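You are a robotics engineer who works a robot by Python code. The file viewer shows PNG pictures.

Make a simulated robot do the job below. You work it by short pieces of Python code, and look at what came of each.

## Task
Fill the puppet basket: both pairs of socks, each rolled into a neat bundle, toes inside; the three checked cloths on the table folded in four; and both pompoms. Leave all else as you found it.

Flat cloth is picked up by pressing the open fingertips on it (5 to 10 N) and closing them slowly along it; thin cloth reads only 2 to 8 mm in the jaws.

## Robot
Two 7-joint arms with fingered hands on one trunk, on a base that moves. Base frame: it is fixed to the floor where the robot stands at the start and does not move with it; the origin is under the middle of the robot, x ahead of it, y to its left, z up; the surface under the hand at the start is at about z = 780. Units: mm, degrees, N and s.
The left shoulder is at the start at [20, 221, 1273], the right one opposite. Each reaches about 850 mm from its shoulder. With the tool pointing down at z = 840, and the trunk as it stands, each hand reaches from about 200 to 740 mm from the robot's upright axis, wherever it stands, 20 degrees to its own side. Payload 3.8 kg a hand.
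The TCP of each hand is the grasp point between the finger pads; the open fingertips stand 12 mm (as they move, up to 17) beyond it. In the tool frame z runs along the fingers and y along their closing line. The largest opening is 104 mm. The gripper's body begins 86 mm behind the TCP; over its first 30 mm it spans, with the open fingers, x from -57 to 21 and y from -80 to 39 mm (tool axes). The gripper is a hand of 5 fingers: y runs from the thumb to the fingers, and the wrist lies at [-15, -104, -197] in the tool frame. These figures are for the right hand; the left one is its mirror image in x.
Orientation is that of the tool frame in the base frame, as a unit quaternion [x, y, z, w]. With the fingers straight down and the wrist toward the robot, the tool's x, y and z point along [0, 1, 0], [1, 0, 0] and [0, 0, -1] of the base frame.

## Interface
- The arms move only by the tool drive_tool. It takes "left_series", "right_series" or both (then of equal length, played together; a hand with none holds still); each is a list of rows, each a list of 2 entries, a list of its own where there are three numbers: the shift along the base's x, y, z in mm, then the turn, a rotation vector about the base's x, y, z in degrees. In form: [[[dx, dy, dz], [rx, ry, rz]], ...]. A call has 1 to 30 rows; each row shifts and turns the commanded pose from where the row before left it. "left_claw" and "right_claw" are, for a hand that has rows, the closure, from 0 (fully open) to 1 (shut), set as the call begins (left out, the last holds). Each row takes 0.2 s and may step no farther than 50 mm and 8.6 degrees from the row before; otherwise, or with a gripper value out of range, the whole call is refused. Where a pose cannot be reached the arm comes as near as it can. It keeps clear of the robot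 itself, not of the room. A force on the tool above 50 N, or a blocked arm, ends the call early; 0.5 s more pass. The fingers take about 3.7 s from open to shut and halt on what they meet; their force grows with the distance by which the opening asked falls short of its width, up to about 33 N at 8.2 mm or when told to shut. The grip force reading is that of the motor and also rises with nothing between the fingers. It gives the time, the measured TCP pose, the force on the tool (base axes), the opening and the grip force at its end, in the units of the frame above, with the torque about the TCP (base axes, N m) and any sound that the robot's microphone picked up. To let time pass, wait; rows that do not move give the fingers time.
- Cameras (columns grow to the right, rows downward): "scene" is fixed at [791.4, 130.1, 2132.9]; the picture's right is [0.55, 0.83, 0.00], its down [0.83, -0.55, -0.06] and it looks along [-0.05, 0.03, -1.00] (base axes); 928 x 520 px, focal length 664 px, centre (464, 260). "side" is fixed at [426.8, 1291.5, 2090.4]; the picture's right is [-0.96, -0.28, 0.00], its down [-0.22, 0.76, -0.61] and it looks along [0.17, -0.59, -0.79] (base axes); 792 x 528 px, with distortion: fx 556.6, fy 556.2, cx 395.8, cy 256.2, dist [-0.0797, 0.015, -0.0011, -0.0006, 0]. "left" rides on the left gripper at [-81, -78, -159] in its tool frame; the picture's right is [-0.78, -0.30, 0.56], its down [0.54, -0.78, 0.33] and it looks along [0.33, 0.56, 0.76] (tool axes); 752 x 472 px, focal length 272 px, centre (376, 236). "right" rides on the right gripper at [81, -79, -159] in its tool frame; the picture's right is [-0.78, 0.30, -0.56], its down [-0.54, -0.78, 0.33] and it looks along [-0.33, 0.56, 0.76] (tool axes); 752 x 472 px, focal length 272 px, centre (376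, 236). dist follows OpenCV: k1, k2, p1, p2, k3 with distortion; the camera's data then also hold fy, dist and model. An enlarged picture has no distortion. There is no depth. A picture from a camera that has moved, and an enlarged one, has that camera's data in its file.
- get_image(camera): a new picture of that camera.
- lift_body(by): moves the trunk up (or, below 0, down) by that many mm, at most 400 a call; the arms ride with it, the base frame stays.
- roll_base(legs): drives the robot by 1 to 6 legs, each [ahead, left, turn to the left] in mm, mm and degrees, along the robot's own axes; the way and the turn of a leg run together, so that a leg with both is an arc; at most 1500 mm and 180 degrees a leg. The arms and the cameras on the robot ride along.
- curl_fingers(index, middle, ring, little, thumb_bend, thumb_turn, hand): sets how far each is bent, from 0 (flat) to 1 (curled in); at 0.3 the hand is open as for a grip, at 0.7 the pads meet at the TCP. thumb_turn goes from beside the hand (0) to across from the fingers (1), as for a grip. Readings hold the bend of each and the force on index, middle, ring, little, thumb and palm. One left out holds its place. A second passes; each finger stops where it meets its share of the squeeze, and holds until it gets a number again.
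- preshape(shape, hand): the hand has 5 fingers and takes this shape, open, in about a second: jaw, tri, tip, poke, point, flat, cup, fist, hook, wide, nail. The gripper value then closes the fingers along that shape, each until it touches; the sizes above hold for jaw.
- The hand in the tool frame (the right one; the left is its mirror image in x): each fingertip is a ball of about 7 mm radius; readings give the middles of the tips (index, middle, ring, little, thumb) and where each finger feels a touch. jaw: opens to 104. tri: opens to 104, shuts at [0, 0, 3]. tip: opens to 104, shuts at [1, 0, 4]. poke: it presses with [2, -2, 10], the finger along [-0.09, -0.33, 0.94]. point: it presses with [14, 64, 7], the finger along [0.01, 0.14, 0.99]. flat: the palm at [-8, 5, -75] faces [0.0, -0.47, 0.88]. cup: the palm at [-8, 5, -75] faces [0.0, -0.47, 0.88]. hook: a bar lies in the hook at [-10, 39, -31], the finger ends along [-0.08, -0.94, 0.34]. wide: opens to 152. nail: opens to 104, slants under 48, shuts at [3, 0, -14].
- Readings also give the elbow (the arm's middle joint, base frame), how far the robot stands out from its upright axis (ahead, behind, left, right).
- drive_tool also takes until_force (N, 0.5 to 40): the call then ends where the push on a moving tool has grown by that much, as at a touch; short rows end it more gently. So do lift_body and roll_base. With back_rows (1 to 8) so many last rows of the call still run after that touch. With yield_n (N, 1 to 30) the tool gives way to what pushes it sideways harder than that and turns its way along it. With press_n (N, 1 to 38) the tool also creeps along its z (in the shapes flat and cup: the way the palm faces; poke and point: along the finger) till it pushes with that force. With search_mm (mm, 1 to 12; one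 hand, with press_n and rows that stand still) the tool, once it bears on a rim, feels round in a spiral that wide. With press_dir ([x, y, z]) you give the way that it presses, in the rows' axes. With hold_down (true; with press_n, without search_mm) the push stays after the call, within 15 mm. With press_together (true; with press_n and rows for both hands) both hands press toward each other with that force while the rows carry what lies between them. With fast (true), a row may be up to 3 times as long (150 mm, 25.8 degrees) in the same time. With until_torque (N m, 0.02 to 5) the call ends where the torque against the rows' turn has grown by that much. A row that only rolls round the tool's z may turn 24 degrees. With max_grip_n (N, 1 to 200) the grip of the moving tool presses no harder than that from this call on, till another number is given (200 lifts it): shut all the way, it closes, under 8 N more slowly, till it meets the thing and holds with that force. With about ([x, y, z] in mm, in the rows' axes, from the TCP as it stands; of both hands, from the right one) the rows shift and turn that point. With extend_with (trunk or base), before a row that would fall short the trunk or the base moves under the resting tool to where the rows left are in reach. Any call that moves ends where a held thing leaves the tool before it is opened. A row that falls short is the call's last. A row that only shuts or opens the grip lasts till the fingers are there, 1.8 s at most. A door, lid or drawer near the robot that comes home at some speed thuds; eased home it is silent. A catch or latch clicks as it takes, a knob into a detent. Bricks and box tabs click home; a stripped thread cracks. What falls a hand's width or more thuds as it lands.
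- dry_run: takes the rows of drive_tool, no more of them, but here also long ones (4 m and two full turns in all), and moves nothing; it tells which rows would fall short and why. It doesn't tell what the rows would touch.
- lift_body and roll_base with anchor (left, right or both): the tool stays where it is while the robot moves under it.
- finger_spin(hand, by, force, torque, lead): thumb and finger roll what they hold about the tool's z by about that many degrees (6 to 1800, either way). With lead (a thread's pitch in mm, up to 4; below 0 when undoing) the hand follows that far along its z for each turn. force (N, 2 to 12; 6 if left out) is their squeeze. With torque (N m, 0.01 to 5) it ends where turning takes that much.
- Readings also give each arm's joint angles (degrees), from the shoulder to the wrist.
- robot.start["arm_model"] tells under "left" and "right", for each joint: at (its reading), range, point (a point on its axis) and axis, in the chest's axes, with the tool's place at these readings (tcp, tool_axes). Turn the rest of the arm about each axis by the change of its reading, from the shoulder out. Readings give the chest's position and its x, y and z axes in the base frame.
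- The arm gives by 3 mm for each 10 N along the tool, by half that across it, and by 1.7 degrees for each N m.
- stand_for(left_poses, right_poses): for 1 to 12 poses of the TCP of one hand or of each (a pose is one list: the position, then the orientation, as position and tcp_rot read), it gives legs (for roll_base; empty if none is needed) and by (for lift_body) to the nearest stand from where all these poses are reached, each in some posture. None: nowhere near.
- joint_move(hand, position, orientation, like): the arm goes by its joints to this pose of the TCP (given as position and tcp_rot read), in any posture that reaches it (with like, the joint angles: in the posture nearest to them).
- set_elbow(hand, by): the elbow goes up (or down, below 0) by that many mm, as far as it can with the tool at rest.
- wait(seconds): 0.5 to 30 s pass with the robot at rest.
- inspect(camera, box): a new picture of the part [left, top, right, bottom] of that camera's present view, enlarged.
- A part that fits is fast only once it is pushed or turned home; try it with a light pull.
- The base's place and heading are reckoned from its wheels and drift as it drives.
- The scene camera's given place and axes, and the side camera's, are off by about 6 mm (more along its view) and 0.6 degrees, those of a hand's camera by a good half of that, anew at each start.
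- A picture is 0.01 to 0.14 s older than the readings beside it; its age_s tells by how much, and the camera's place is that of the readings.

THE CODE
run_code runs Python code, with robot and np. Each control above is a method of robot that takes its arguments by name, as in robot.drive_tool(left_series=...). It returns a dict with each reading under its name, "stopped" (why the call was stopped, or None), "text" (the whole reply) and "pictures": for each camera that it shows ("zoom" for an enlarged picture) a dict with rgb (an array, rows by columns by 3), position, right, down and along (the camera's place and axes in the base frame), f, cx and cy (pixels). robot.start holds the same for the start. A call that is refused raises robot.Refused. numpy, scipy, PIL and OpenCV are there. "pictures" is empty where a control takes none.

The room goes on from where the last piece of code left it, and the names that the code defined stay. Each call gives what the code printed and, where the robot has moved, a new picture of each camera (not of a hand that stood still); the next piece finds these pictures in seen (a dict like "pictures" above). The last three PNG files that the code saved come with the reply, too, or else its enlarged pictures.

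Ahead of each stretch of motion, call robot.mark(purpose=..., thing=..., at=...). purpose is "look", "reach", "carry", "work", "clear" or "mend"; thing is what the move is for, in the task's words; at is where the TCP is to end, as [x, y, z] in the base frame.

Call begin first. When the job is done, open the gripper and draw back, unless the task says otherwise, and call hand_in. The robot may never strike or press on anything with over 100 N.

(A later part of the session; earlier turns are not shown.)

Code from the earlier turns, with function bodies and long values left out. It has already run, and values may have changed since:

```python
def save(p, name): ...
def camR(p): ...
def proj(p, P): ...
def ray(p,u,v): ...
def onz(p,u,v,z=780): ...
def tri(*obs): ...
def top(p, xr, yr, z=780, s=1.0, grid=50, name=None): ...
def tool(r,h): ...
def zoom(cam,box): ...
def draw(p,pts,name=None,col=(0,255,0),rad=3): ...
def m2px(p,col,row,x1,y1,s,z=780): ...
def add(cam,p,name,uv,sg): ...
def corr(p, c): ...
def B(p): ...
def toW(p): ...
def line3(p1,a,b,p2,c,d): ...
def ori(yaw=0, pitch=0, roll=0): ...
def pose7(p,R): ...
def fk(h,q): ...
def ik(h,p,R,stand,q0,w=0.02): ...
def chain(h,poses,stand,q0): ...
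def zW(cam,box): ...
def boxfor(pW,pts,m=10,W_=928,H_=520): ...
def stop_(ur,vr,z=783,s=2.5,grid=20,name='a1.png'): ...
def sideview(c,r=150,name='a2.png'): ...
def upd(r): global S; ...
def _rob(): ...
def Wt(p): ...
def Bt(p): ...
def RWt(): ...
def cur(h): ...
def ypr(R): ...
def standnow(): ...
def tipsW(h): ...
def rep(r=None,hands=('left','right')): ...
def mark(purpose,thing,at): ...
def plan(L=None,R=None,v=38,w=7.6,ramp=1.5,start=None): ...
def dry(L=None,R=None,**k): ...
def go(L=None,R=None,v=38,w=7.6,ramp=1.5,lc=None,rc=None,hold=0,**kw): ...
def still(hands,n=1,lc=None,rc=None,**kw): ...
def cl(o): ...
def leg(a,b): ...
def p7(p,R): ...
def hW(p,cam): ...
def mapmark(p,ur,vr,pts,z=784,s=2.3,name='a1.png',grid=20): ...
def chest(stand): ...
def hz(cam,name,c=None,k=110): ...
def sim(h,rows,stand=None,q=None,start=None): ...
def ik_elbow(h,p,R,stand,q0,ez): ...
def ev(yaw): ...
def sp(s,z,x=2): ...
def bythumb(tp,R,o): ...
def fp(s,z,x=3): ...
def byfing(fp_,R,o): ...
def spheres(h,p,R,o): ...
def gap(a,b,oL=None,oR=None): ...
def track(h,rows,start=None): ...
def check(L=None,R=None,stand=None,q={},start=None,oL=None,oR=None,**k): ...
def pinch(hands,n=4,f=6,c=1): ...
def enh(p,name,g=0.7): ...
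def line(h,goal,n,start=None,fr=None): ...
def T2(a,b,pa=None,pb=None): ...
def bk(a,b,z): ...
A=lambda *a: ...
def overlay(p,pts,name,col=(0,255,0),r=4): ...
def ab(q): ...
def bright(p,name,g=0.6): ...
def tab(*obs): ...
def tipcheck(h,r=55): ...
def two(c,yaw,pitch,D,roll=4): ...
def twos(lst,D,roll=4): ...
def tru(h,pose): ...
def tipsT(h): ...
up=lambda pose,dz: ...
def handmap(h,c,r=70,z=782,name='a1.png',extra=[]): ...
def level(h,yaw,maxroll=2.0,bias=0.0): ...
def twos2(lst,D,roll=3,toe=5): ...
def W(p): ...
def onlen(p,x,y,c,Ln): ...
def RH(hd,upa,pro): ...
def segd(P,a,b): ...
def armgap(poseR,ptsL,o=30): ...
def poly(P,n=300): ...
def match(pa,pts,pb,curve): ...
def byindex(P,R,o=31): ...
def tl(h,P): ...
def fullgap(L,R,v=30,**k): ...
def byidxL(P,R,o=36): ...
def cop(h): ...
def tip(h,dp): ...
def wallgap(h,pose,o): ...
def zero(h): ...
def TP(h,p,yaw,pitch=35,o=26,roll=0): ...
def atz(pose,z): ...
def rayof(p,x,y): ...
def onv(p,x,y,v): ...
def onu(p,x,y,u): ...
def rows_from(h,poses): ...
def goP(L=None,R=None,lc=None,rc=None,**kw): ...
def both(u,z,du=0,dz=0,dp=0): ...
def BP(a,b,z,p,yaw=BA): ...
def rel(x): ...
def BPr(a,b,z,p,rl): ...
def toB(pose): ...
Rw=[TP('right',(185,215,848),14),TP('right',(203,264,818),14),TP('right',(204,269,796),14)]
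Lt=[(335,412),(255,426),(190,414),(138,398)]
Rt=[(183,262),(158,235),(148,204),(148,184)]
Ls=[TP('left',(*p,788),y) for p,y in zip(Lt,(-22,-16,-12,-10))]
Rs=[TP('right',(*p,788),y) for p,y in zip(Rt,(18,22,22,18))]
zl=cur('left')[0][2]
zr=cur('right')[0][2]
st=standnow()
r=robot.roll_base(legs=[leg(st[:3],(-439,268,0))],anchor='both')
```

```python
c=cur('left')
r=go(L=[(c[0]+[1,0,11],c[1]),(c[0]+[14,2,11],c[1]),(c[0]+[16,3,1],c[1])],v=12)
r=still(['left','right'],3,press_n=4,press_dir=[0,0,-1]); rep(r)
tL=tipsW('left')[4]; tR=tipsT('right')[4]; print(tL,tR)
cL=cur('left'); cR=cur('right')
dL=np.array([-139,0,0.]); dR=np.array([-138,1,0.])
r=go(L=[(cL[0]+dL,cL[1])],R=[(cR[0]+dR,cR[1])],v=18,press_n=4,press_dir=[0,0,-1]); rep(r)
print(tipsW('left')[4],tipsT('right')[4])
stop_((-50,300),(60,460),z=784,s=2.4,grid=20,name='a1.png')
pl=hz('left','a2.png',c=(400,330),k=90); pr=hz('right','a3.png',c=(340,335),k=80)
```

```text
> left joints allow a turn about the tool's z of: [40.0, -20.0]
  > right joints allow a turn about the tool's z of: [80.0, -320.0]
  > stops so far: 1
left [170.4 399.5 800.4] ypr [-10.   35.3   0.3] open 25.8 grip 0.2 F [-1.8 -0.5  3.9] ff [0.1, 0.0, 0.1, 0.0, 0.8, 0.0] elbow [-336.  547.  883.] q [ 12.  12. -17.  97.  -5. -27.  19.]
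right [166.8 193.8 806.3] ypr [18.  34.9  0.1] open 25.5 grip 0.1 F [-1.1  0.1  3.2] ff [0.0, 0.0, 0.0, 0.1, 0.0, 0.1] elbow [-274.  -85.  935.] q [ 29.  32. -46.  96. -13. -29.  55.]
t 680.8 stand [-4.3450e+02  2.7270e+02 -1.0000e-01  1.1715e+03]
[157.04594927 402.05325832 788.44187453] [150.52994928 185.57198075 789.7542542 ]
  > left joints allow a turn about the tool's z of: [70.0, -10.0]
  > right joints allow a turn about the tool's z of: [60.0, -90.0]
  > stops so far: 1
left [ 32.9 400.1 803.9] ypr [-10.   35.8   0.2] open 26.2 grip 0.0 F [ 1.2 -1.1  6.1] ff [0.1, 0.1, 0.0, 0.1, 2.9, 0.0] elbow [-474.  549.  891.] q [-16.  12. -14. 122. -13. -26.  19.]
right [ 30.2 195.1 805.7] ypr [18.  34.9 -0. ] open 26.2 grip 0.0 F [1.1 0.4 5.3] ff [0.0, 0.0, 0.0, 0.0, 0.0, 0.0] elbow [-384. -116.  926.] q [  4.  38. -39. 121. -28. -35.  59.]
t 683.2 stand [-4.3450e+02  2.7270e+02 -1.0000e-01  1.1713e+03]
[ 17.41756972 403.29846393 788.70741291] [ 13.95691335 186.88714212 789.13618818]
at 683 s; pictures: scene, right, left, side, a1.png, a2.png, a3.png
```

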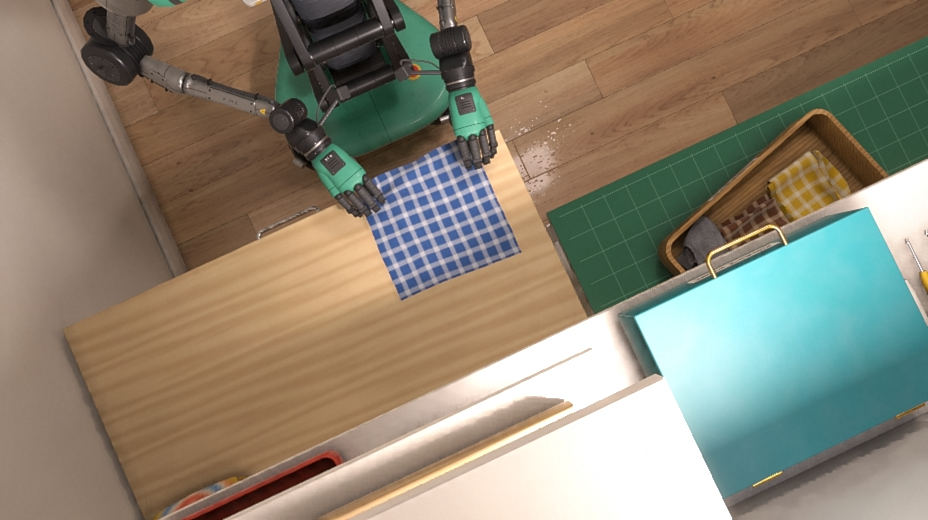

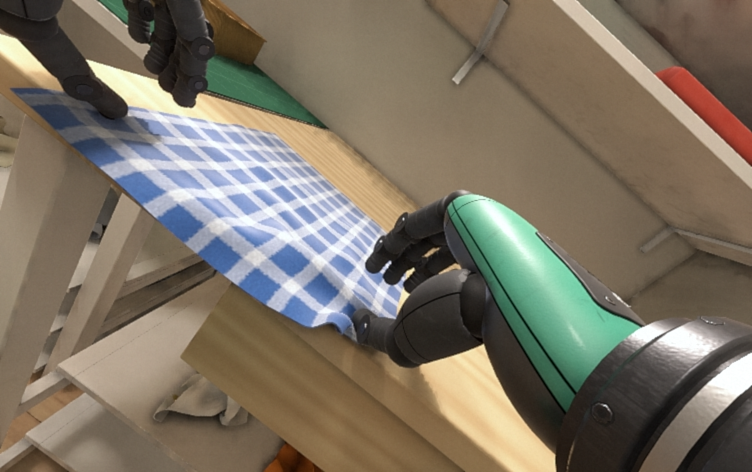

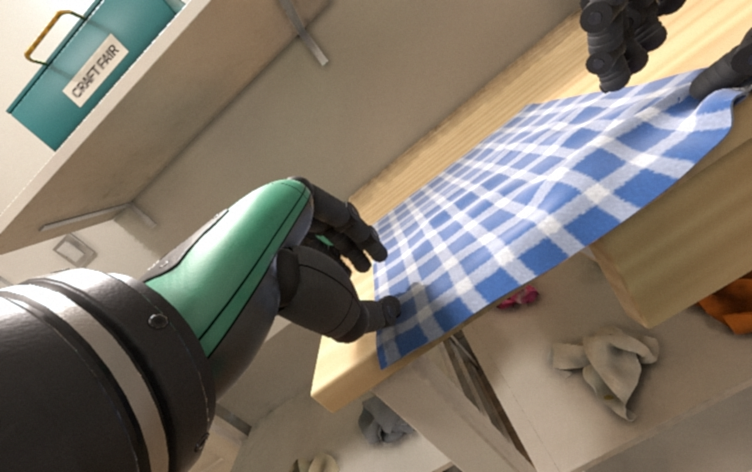

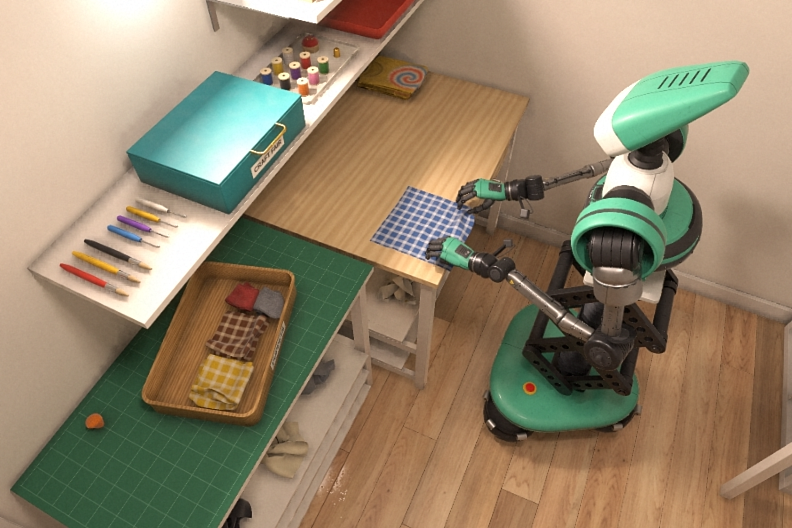

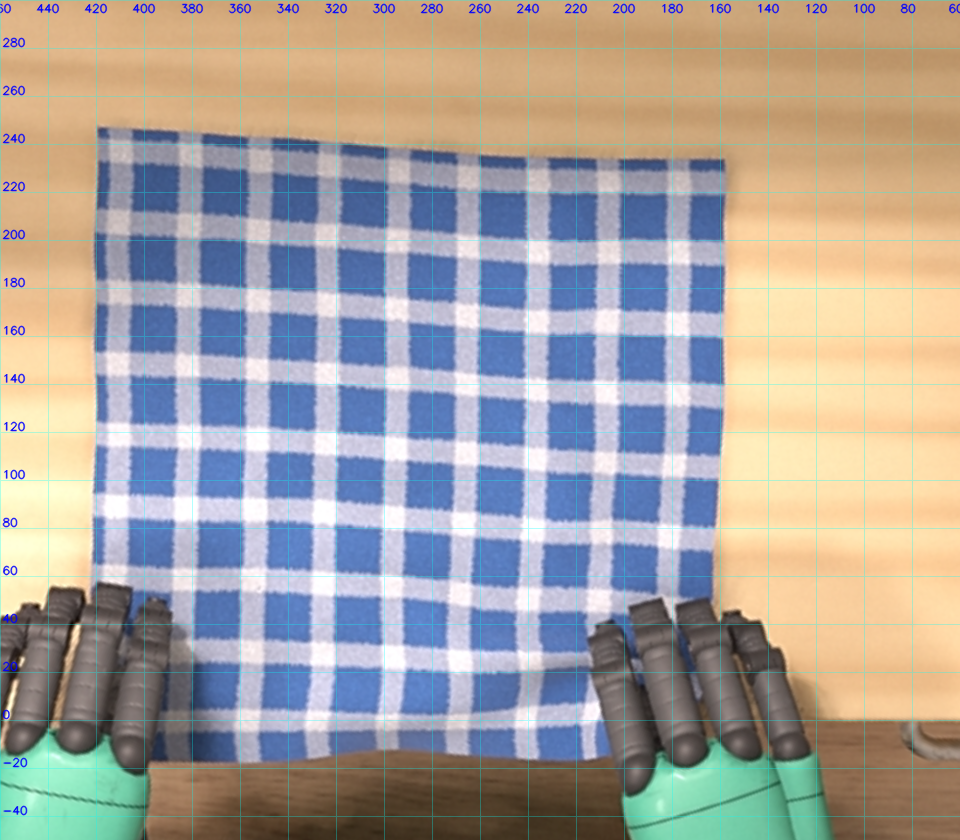

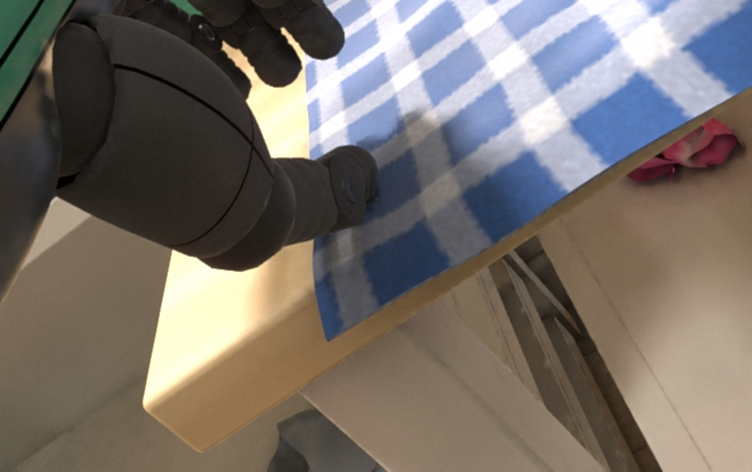

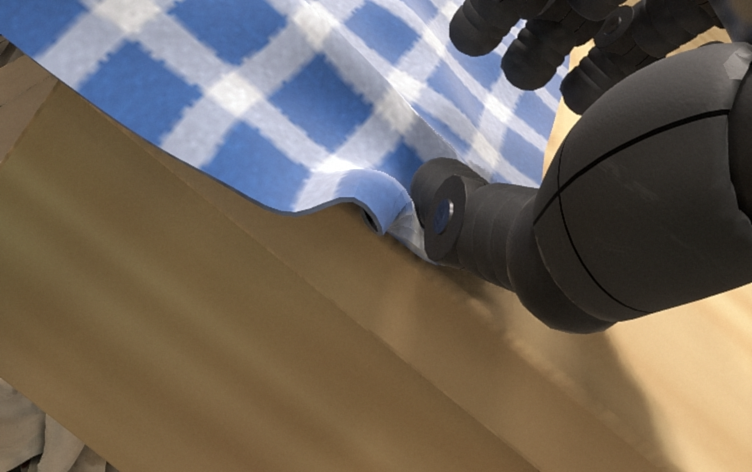

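```python
c=cur('right')
mark('reach','blue checked cloth',c[0]+[-35,0,20])
r=go(R=[(c[0]+[0,0,18],c[1]),(c[0]+[-30,0,24],c[1])],v=14); rep(r,['right'])
pr=hz('right','a3.png',c=(345,305),k=70)
pl=hz('left','a2.png',c=(680,110),k=45)
ps=sideview((10,185,785),45,name='a1.png')
```

```text
> right joints allow a turn about the tool's z of: [60.0, -80.0]
  > stops so far: 1
right [4.000e-01 1.947e+02 8.274e+02] ypr [18.  34.9 -0. ] open 26.2 grip 0.1 F [-0.5  0.6 -0.5] ff [0.0, 0.0, 0.1, 0.1, 0.1, 0.1] elbow [-402. -127.  934.] q [ -1.  41. -38. 129. -29. -39.  59.]
t 684.7 stand [-4.3450e+02  2.7270e+02 -1.0000e-01  1.1713e+03]
at 685 s; pictures: scene, right, side, a3.png, a2.png, a1.png
```

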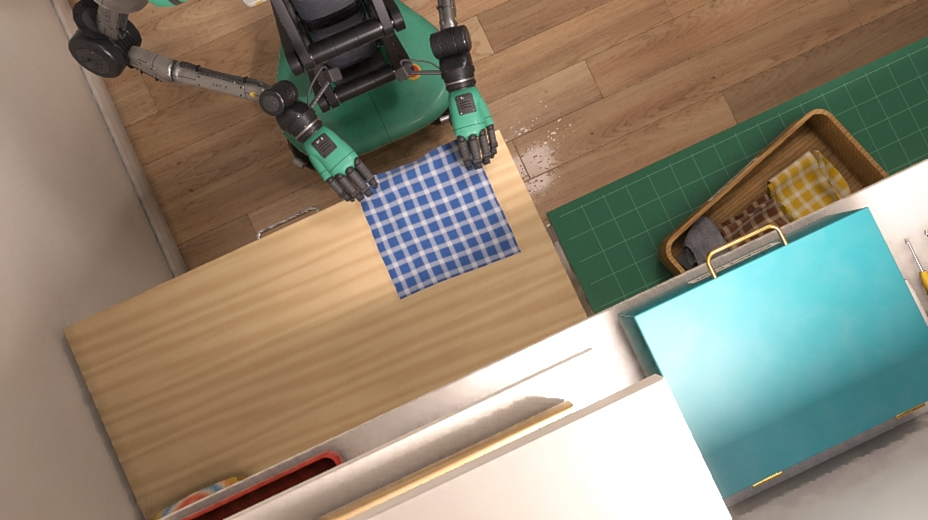

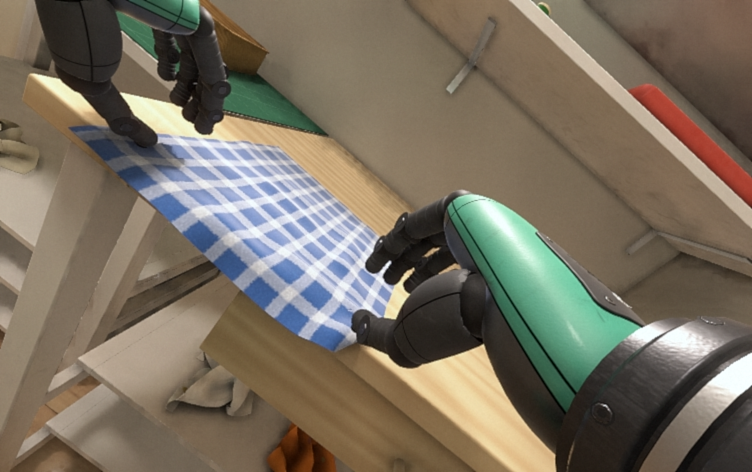

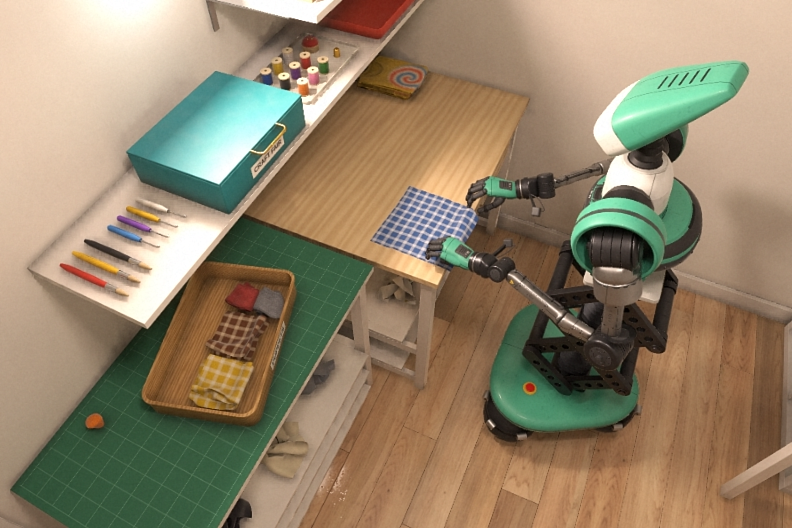

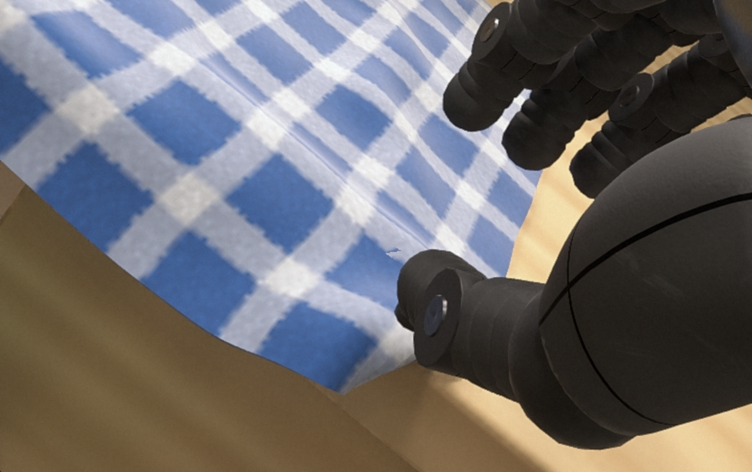

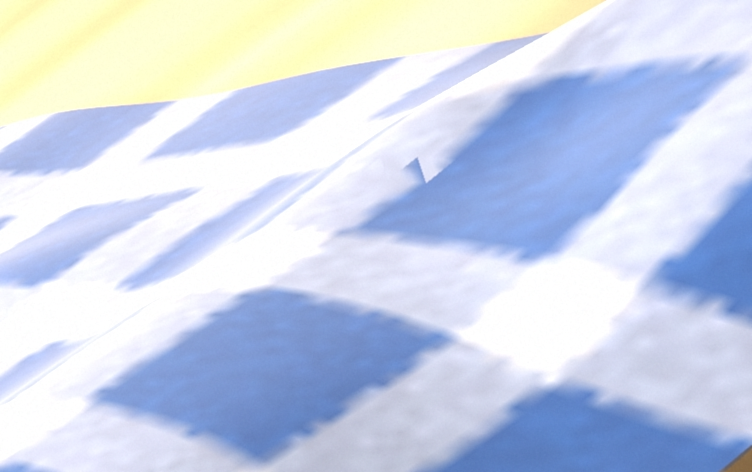

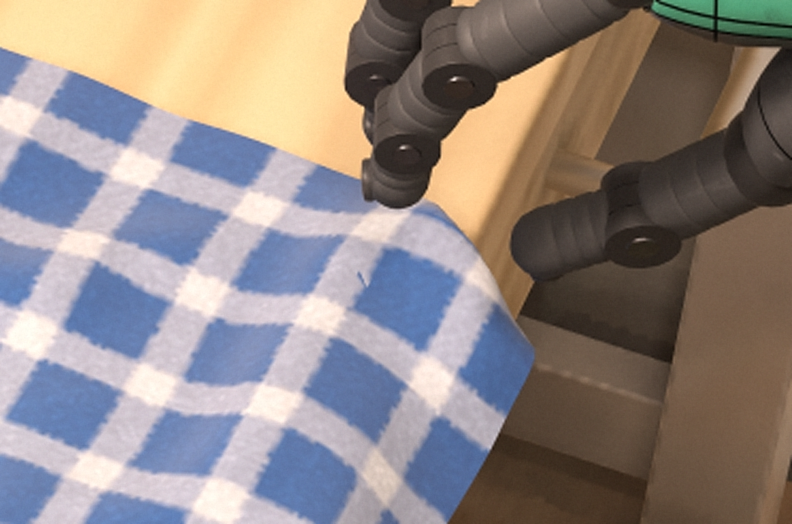

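```python
Rw=[TP('right',(15,208,810),14),TP('right',(24,213,800),13),TP('right',(24,213,792),13)]
print(check(R=Rw,oL=26,oR=26))
mark('work','blue checked cloth',Rw[-1][0])
r=go(R=Rw,v=16)
r=still(['left','right'],3,press_n=4,press_dir=[0,0,-1]); rep(r)
cL=cur('left'); cR=cur('right')
r=go(L=[(cL[0]+[-5,0,0],cL[1])],R=[(cR[0]+[-13,0,0],cR[1])],v=6,press_n=4,press_dir=[0,0,-1]); rep(r)
print(tipsW('left')[4],tipsT('right')[4])
cL=cur('left'); cR=cur('right')
r=go(L=[(cL[0]+[0,0,16],cL[1]),(cL[0]+[-22,0,22],cL[1])],R=[(cR[0]+[0,0,16],cR[1]),(cR[0]+[-22,-8,22],cR[1])],v=14); rep(r)
stop_((-50,300),(60,460),z=784,s=2.4,grid=20,name='a1.png')
pl=hz('left','a2.png',c=(400,350),k=90); pr=hz('right','a3.png',c=(345,345),k=80)
```

```text
right 4 rows err 0.0 0.0 elbow v min -120.0 z min 903.0 wrist v min 127.0 z min 911.0 cam z min 894.0   
   q min [ -1.  30. -41. 119. -34. -43.  57.] max [  5.  39. -39. 128. -30. -40.  58.] end [  4.  30. -41. 119. -34. -42.  58.]
hand gap 36
True
  > left joints allow a turn about the tool's z of: [70.0, -10.0]
  > right joints allow a turn about the tool's z of: [50.0, -100.0]
  > stops so far: 1
left [ 32.2 400.5 803.6] ypr [-10.1  35.6   0.3] open 26.6 grip 0.0 F [ 0.3 -1.   3.6] ff [0.1, 0.0, 0.1, 0.0, 1.4, 0.1] elbow [-475.  550.  891.] q [-16.  12. -14. 122. -13. -26.  19.]
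right [ 41.5 219.5 804. ] ypr [13.1 34.8  0. ] open 25.8 grip 0.0 F [-0.8 -0.1  2. ] ff [0.0, 0.0, 0.1, 0.0, 0.0, 0.0] elbow [-378.  -76.  903.] q [  5.  30. -41. 118. -34. -42.  58.]
t 687.6 stand [-4.3450e+02  2.7270e+02 -1.0000e-01  1.1713e+03]
  > left joints allow a turn about the tool's z of: [300.0, -10.0]
  > right joints allow a turn about the tool's z of: [50.0, -100.0]
  > stops so far: 1
left [ 27.2 399.9 803.5] ypr [-9.9 35.6  0.2] open 23.9 grip 0.0 F [ 0.1 -0.7  4.8] ff [0.0, 0.0, 0.1, 0.1, 2.7, 0.0] elbow [-480.  548.  892.] q [-17.  12. -14. 123. -13. -26.  19.]
right [ 29.8 219.5 803.7] ypr [13.1 34.9 -0.1] open 25.1 grip 0.0 F [0.9 0.6 4.4] ff [0.0, 0.0, 0.0, 0.1, 0.5, 0.1] elbow [-388.  -78.  903.] q [  3.  30. -41. 119. -35. -42.  59.]
t 688.9 stand [-4.3450e+02  2.7270e+02 -1.0000e-01  1.1713e+03]
[ 13.34691201 402.13930382 790.04647444] [ 13.62431415 213.58897098 788.07764498]
  > left joints allow a turn about the tool's z of: [300.0, -10.0]
  > right joints allow a turn about the tool's z of: [50.0, -310.0]
  > stops so far: 1
left [  4.9 400.9 822.4] ypr [-10.   35.4   0.1] open 25.5 grip 0.0 F [-0.8 -1.1 -1.5] ff [0.0, 0.0, 0.1, 0.0, 0.1, 0.0] elbow [-501.  553.  901.] q [-21.  13. -13. 130. -13. -28.  19.]
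right [  6.9 210.8 824.1] ypr [13.1 34.8  0. ] open 27.4 grip 0.0 F [-0.5  0.5 -0.4] ff [0.0, 0.0, 0.1, 0.0, 0.1, 0.0] elbow [-404.  -93.  912.] q [ -1.  33. -40. 126. -35. -44.  58.]
t 690.4 stand [-4.3450e+02  2.7270e+02 -1.0000e-01  1.1713e+03]
at 690 s; pictures: scene, right, left, side, a1.png, a2.png, a3.png
```

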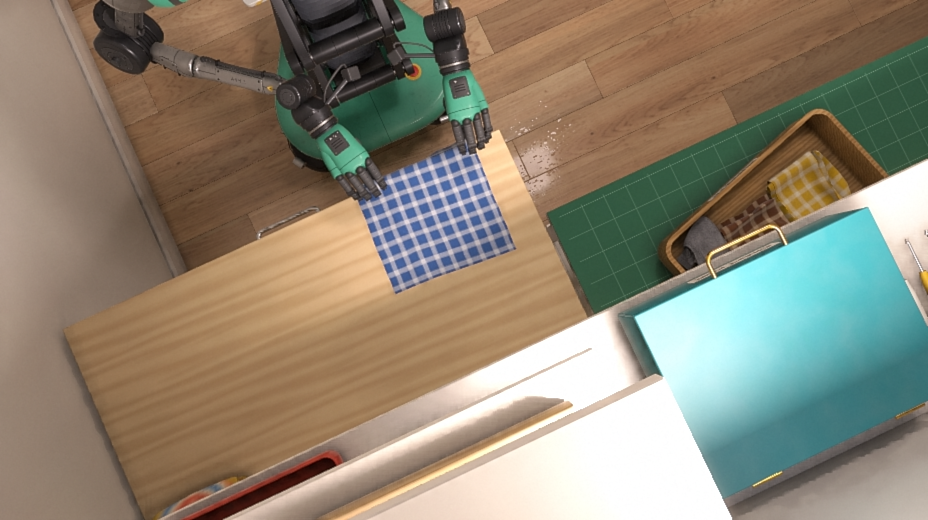

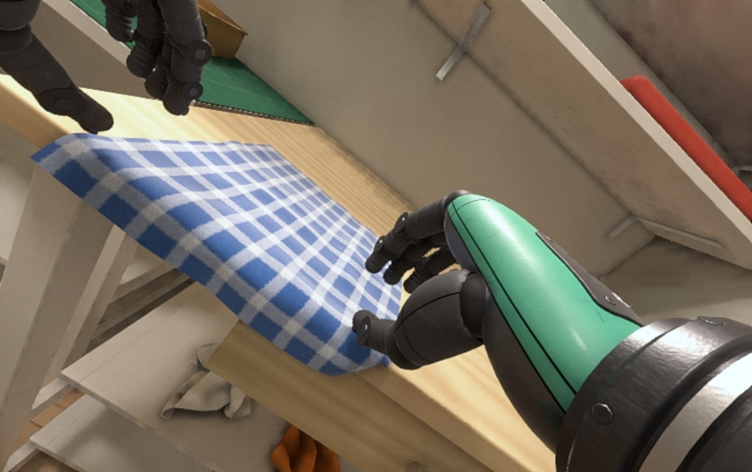

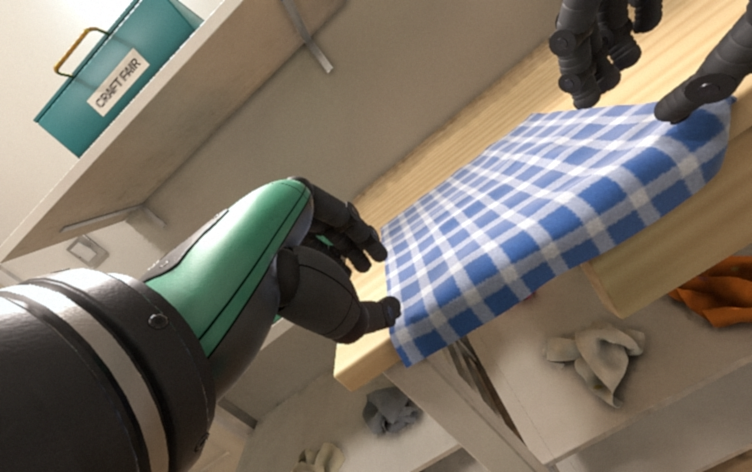

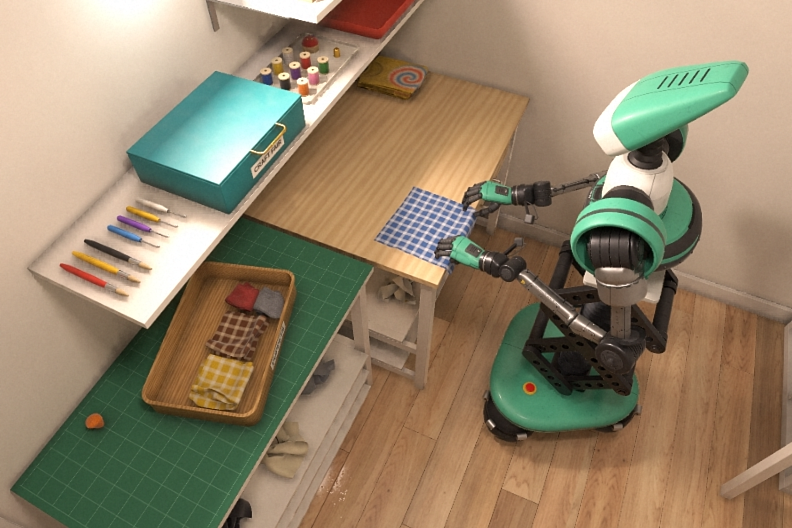

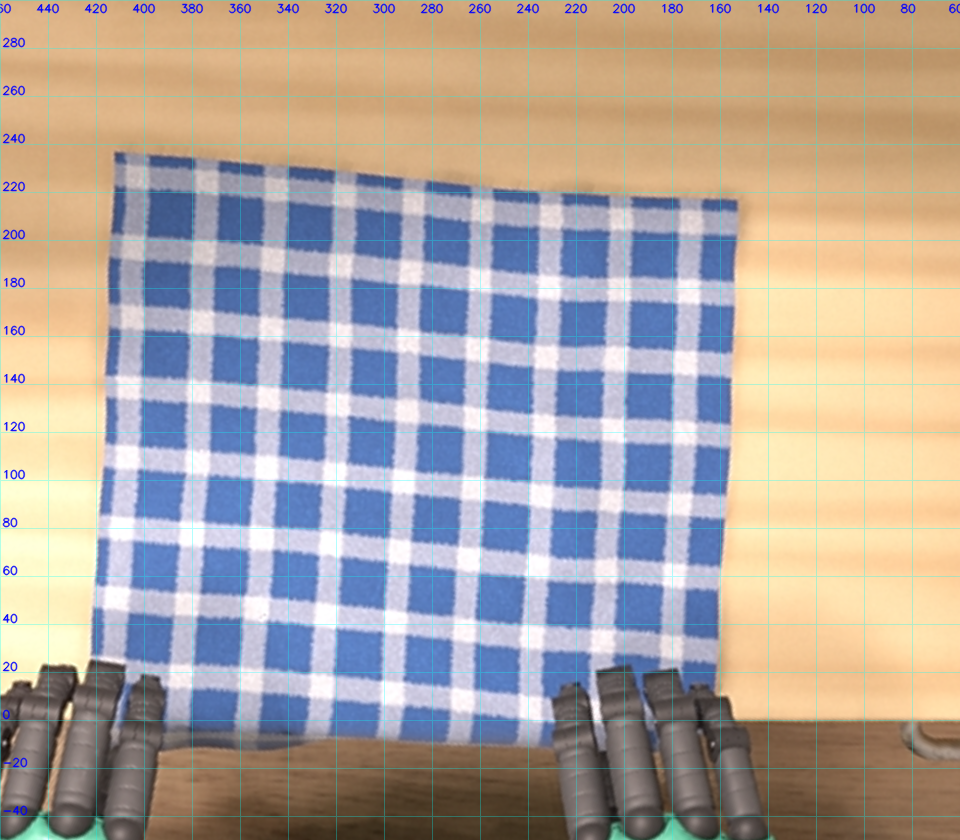

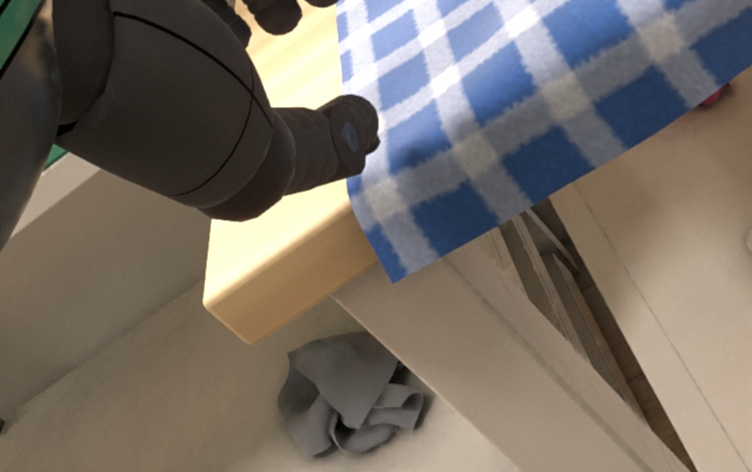

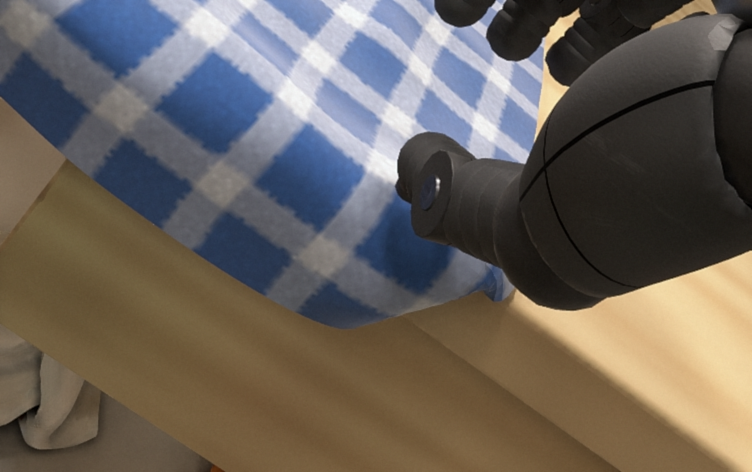

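```python
for u in (-20,-15,-10): print(u,'C3',onu(pl,392,283,u).round(),'edge',onu(pl,530,207,u).round(),'| foldend',onu(pr,345,329,u).round(),'edge',onu(pr,190,250,u).round(),'foldtop',onu(pr,497,300,u).round())
print('table edge L',onz(pl,205,300,780),onz(pl,340,215,780),' R',onz(pr,560,310,780),onz(pr,740,420,780))
ps=sideview((-10,415,770),45,name='a1.png'); ps2=sideview((-10,190,770),45,name='a2.png')
```

```text
-20 C3 [-20. 423. 765.] edge [-20. 380. 762.] | foldend [-20. 193. 766.] edge [-20. 232. 758.] foldtop [-20. 174. 797.]
-15 C3 [-15. 425. 761.] edge [-15. 381. 757.] | foldend [-15. 191. 761.] edge [-15. 231. 753.] foldtop [-15. 171. 793.]
-10 C3 [-10. 428. 756.] edge [-10. 382. 752.] | foldend [-10. 189. 755.] edge [-10. 230. 747.] foldtop [-10. 168. 789.]
table edge L [-4.40309034e-01  4.80075194e+02  7.80000000e+02] [ -2.69553525 427.73626993 780.        ]  R [ 13.52142823 140.30813246 780.        ] [ 22.98306737  70.44878226 780.        ]
at 690 s; pictures: a1.png, a2.png
```

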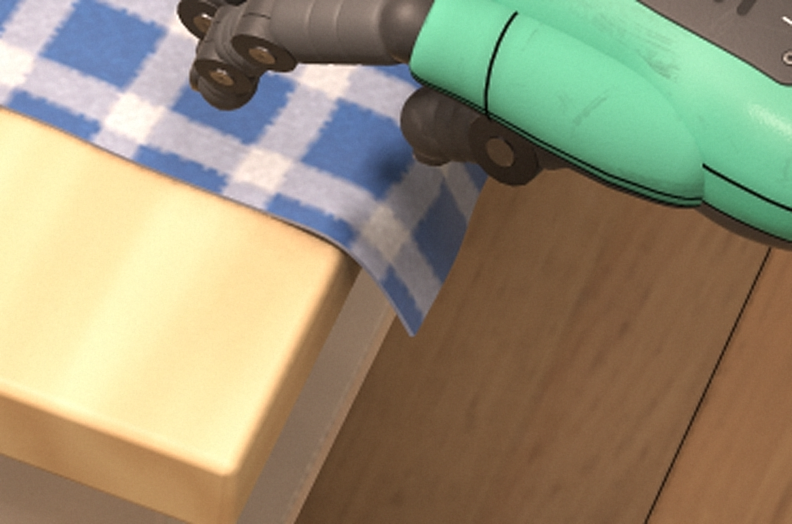

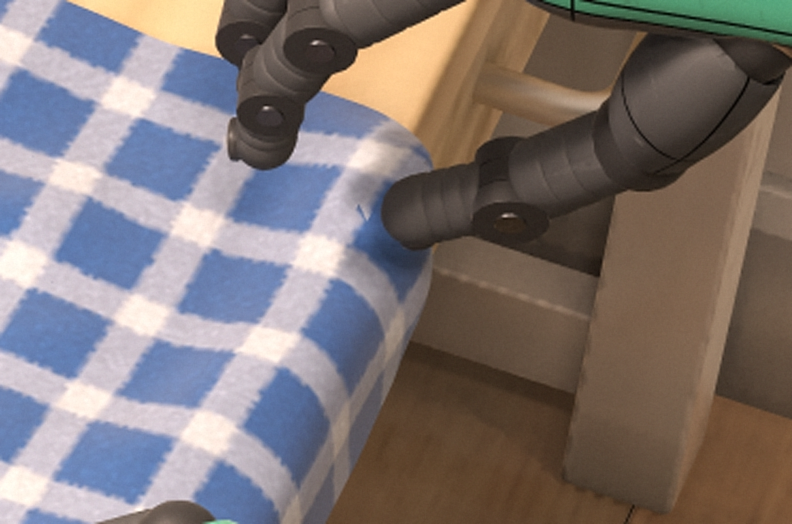

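```python
vL,vR=405.,193.
yL,yR=-10,11
Lw=[TP('left',(-36,404,800),yL,41,40),TP('left',(-46,vL,772),yL,45,52),TP('left',(-38,vL,749),yL,45,54),TP('left',(-13,vL,749),yL,45,54)]
Rw=[TP('right',(-36,198,798),yR,41,42),TP('right',(-48,vR,766),yR,45,58),TP('right',(-38,vR,741),yR,45,64),TP('right',(-11,vR,741),yR,45,64)]
print(check(L=Lw,R=Rw,oL=54,oR=64,v=12)); r=dry(L=Lw,R=Rw,v=12)
if 'every row' in r['text'][:30]:
    mark('reach','blue checked cloth',Lw[-1][0])
    r=go(L=Lw,R=Rw,v=12,lc=cl(54),rc=cl(64)); rep(r)
    print(tipsW('left')[[0,1,4]].round(),tipsT('right')[[0,1,4]].round())
    pl=hz('left','a1.png',c=(390,310),k=70); pr=hz('right','a2.png',c=(365,320),k=70)
    ps=sideview((-10,415,765),45,name='a3.png')
```

```text
left 10 rows err 0.0 0.0 elbow v min 510.0 z min 904.0 wrist v min 450.0 z min 841.0 cam z min 832.0   
   q min [-33.   4. -13. 116. -20. -25.  18.] max [-24.  12.  -9. 130. -15.   0.  19.] end [-25.   5.  -9. 116. -19.  -2.  19.]
right 10 rows err 0.0 0.0 elbow v min -94.0 z min 903.0 wrist v min 145.0 z min 840.0 cam z min 831.0   
   q min [-14.  28. -40. 113. -76. -43.  60.] max [ -3.  33. -37. 127. -38. -32.  91.] end [ -7.  28. -37. 113. -72. -32.  88.]
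hand gap 46
True
dry 10 rows: every row is in reach
left fingertips at the last pose, as now bent (base frame): [[575.0, 288.0, 787.0], [580.0, 304.0, 787.0], [585.0, 321.0, 789.0], [581.0, 337.0, 799.0], [549.0, 303.0, 758.0]]
right fingertips at the last pose, as now bent (base frame): [[557.0, 108.0, 785.0], [558.0, 91.0, 785.0], [556.0, 74.0, 788.0], [549.0, 58.0, 798.0], [528.0, 100.0, 757.0]]
  > left joints allow a turn about the tool's z of: [70.0, -10.0]
  > right joints allow a turn about the tool's z of: [50.0, -120.0]
  > stops so far: 1
left [  8.6 400.1 774.7] ypr [-10.1  44.9   0.2] open 53.2 grip 0.1 F [-1.2 -1.8 -2. ] ff [0.0, 0.0, 0.0, 0.1, 0.0, 0.0] elbow [-516.  513.  902.] q [-24.   5. -10. 116. -20.  -3.  19.]
right [ 17.6 200.8 774.1] ypr [11.1 45.  -0.1] open 61.9 grip 0.0 F [-0.4  0.7 -0.6] ff [0.0, 0.1, 0.1, 0.1, 0.0, 0.1] elbow [-439.  -60.  900.] q [ -8.  26. -36. 112. -72. -30.  86.]
t 692.9 stand [-4.3450e+02  2.7270e+02 -1.0000e-01  1.1715e+03]
[[ 34. 389. 796.]
 [ 38. 407. 797.]
 [-14. 404. 748.]] [[ 43. 209. 794.]
 [ 46. 193. 795.]
 [-12. 193. 740.]]
at 693 s; pictures: scene, right, left, side, a1.png, a2.png, a3.png
```

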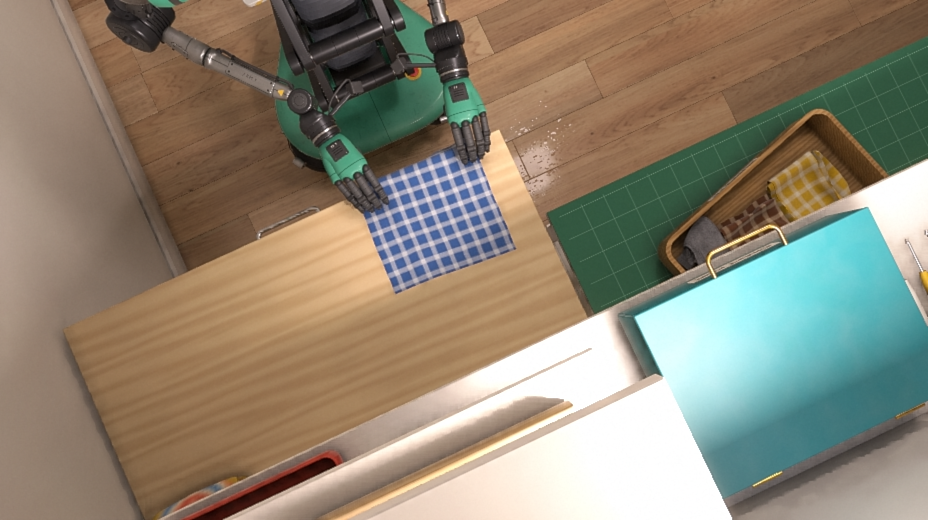

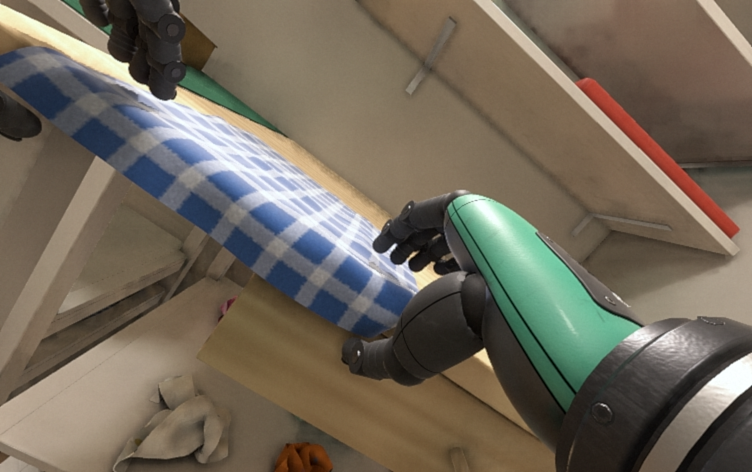

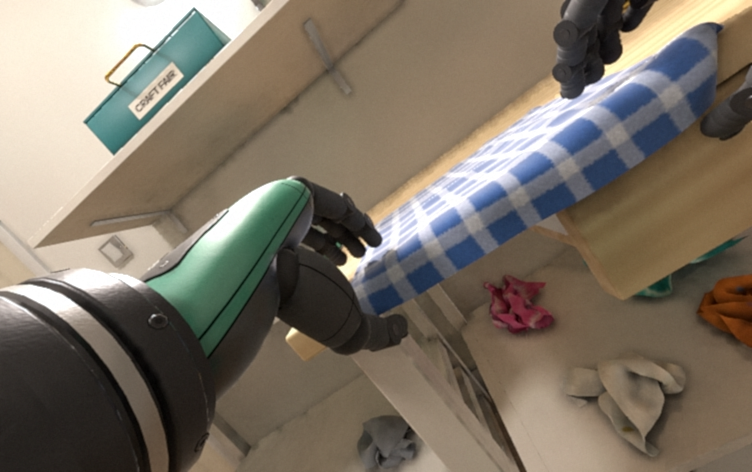

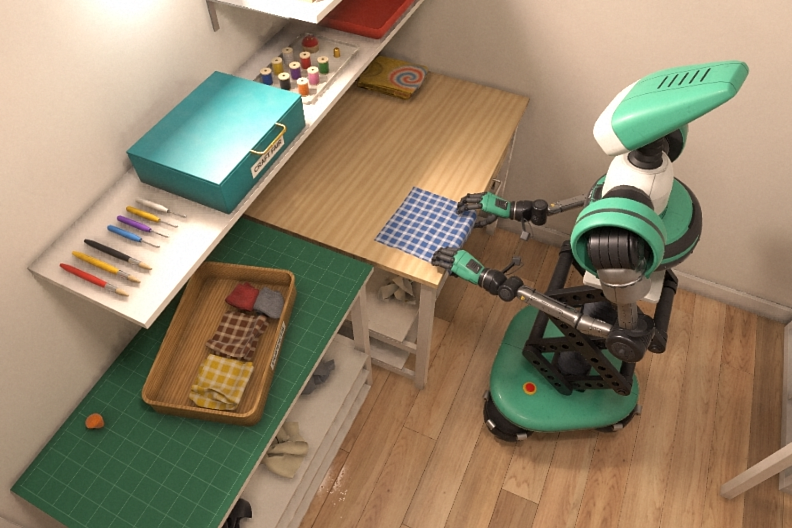

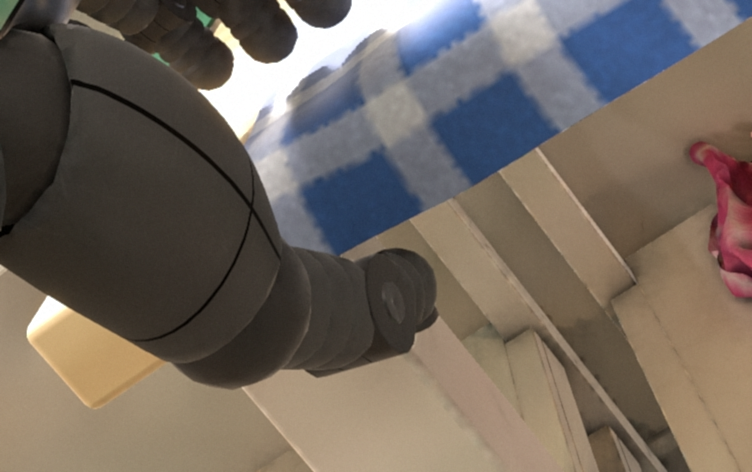

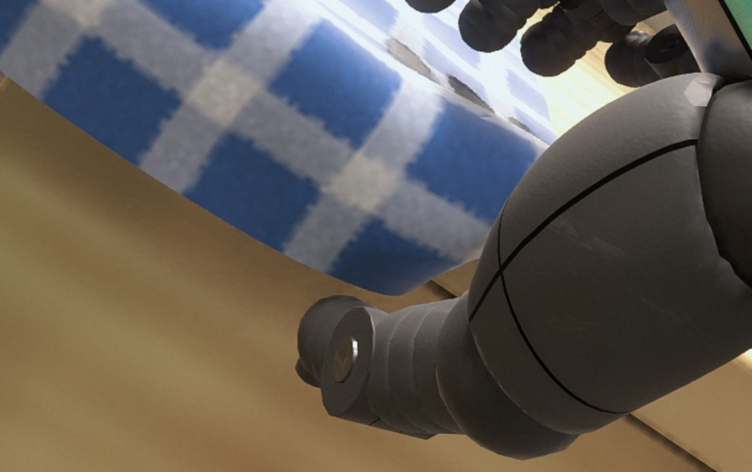

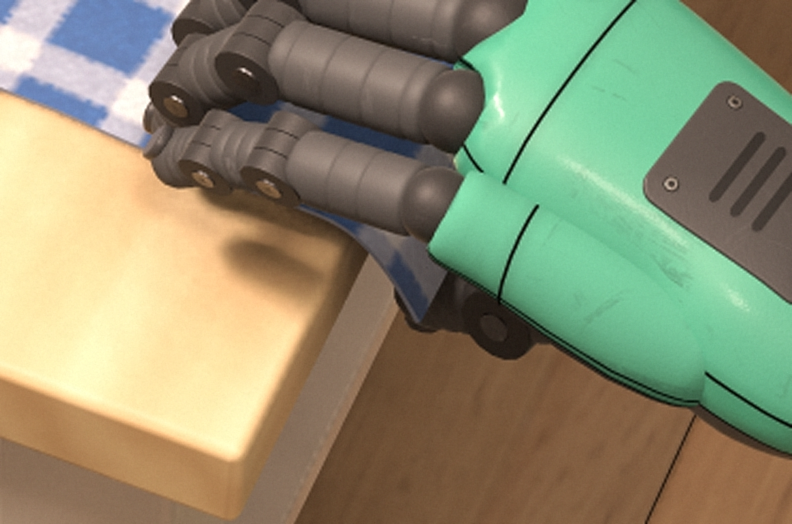

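```python
twL=[(-12,404,750),(-12,404,752),(-12,404,755),(-13,404,759),(-15,404,764),(-17,404,770),(-19,404,776),(-18,404,780),(-15,404,782),(-13,404,782)]
twR=[(-11,194,744),(-11,195,748),(-12,195,753),(-14,195,758),(-17,195,764),(-20,195,770),(-21,195,775),(-19,195,779),(-16,195,781),(-13,195,781)]
Lp=[TP('left',p,yL,45,max(22,53-5.6*(i+1))) for i,p in enumerate(twL)]
Rp=[TP('right',p,yR,45,max(22,62-5.6*(i+1))) for i,p in enumerate(twR)]
r=goP(Lp,Rp,lc=cl(22),rc=cl(22)); rep(r)
print(tipsW('left')[[0,1,4]].round(),tipsT('right')[[0,1,4]].round())
pl=hz('left','a1.png',c=(390,290),k=60); pr=hz('right','a2.png',c=(365,300),k=60)
ps=sideview((-10,190,780),45,name='a3.png')
```

```text
STOPPED stopped in row 8 (left hand): the held thing left the tool; the commanded pose is now the measured one
STOPPED: stopped in row 8 (left hand): the held thing left the tool; the commanded pose is now the measured one
  > left joints allow a turn about the tool's z of: [70.0, -10.0]
  > right joints allow a turn about the tool's z of: [50.0, -120.0]
  > stops so far: 1
  > stopped in row 8 (left hand): the held thing left the tool; the commanded pose is now the measured one
left [ -7.6 402.1 793.3] ypr [-10.1  44.9   0.2] open 19.8 grip 0.0 F [-1.2 -1.6 -2.1] ff [0.0, 0.0, 0.1, 0.1, 0.0, 0.0] elbow [-534.  518.  912.] q [-28.   6. -10. 121. -20.  -4.  19.]
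right [ -5.5 199.7 794.9] ypr [11.1 44.9 -0.2] open 10.6 grip 2.6 F [-0.4  0.5 -0.7] ff [0.0, 0.0, 0.0, 0.0, 0.0, 0.0] elbow [-456.  -72.  908.] q [-12.  28. -35. 119. -70. -32.  83.]
t 694.9 stand [-4.3450e+02  2.7270e+02 -1.0000e-01  1.1715e+03]
[[  7. 394. 803.]
 [ 10. 410. 803.]
 [-19. 404. 778.]] [[  0. 205. 796.]
 [  3. 188. 795.]
 [-15. 196. 782.]]
at 695 s; pictures: scene, right, left, side, a1.png, a2.png, a3.png
```

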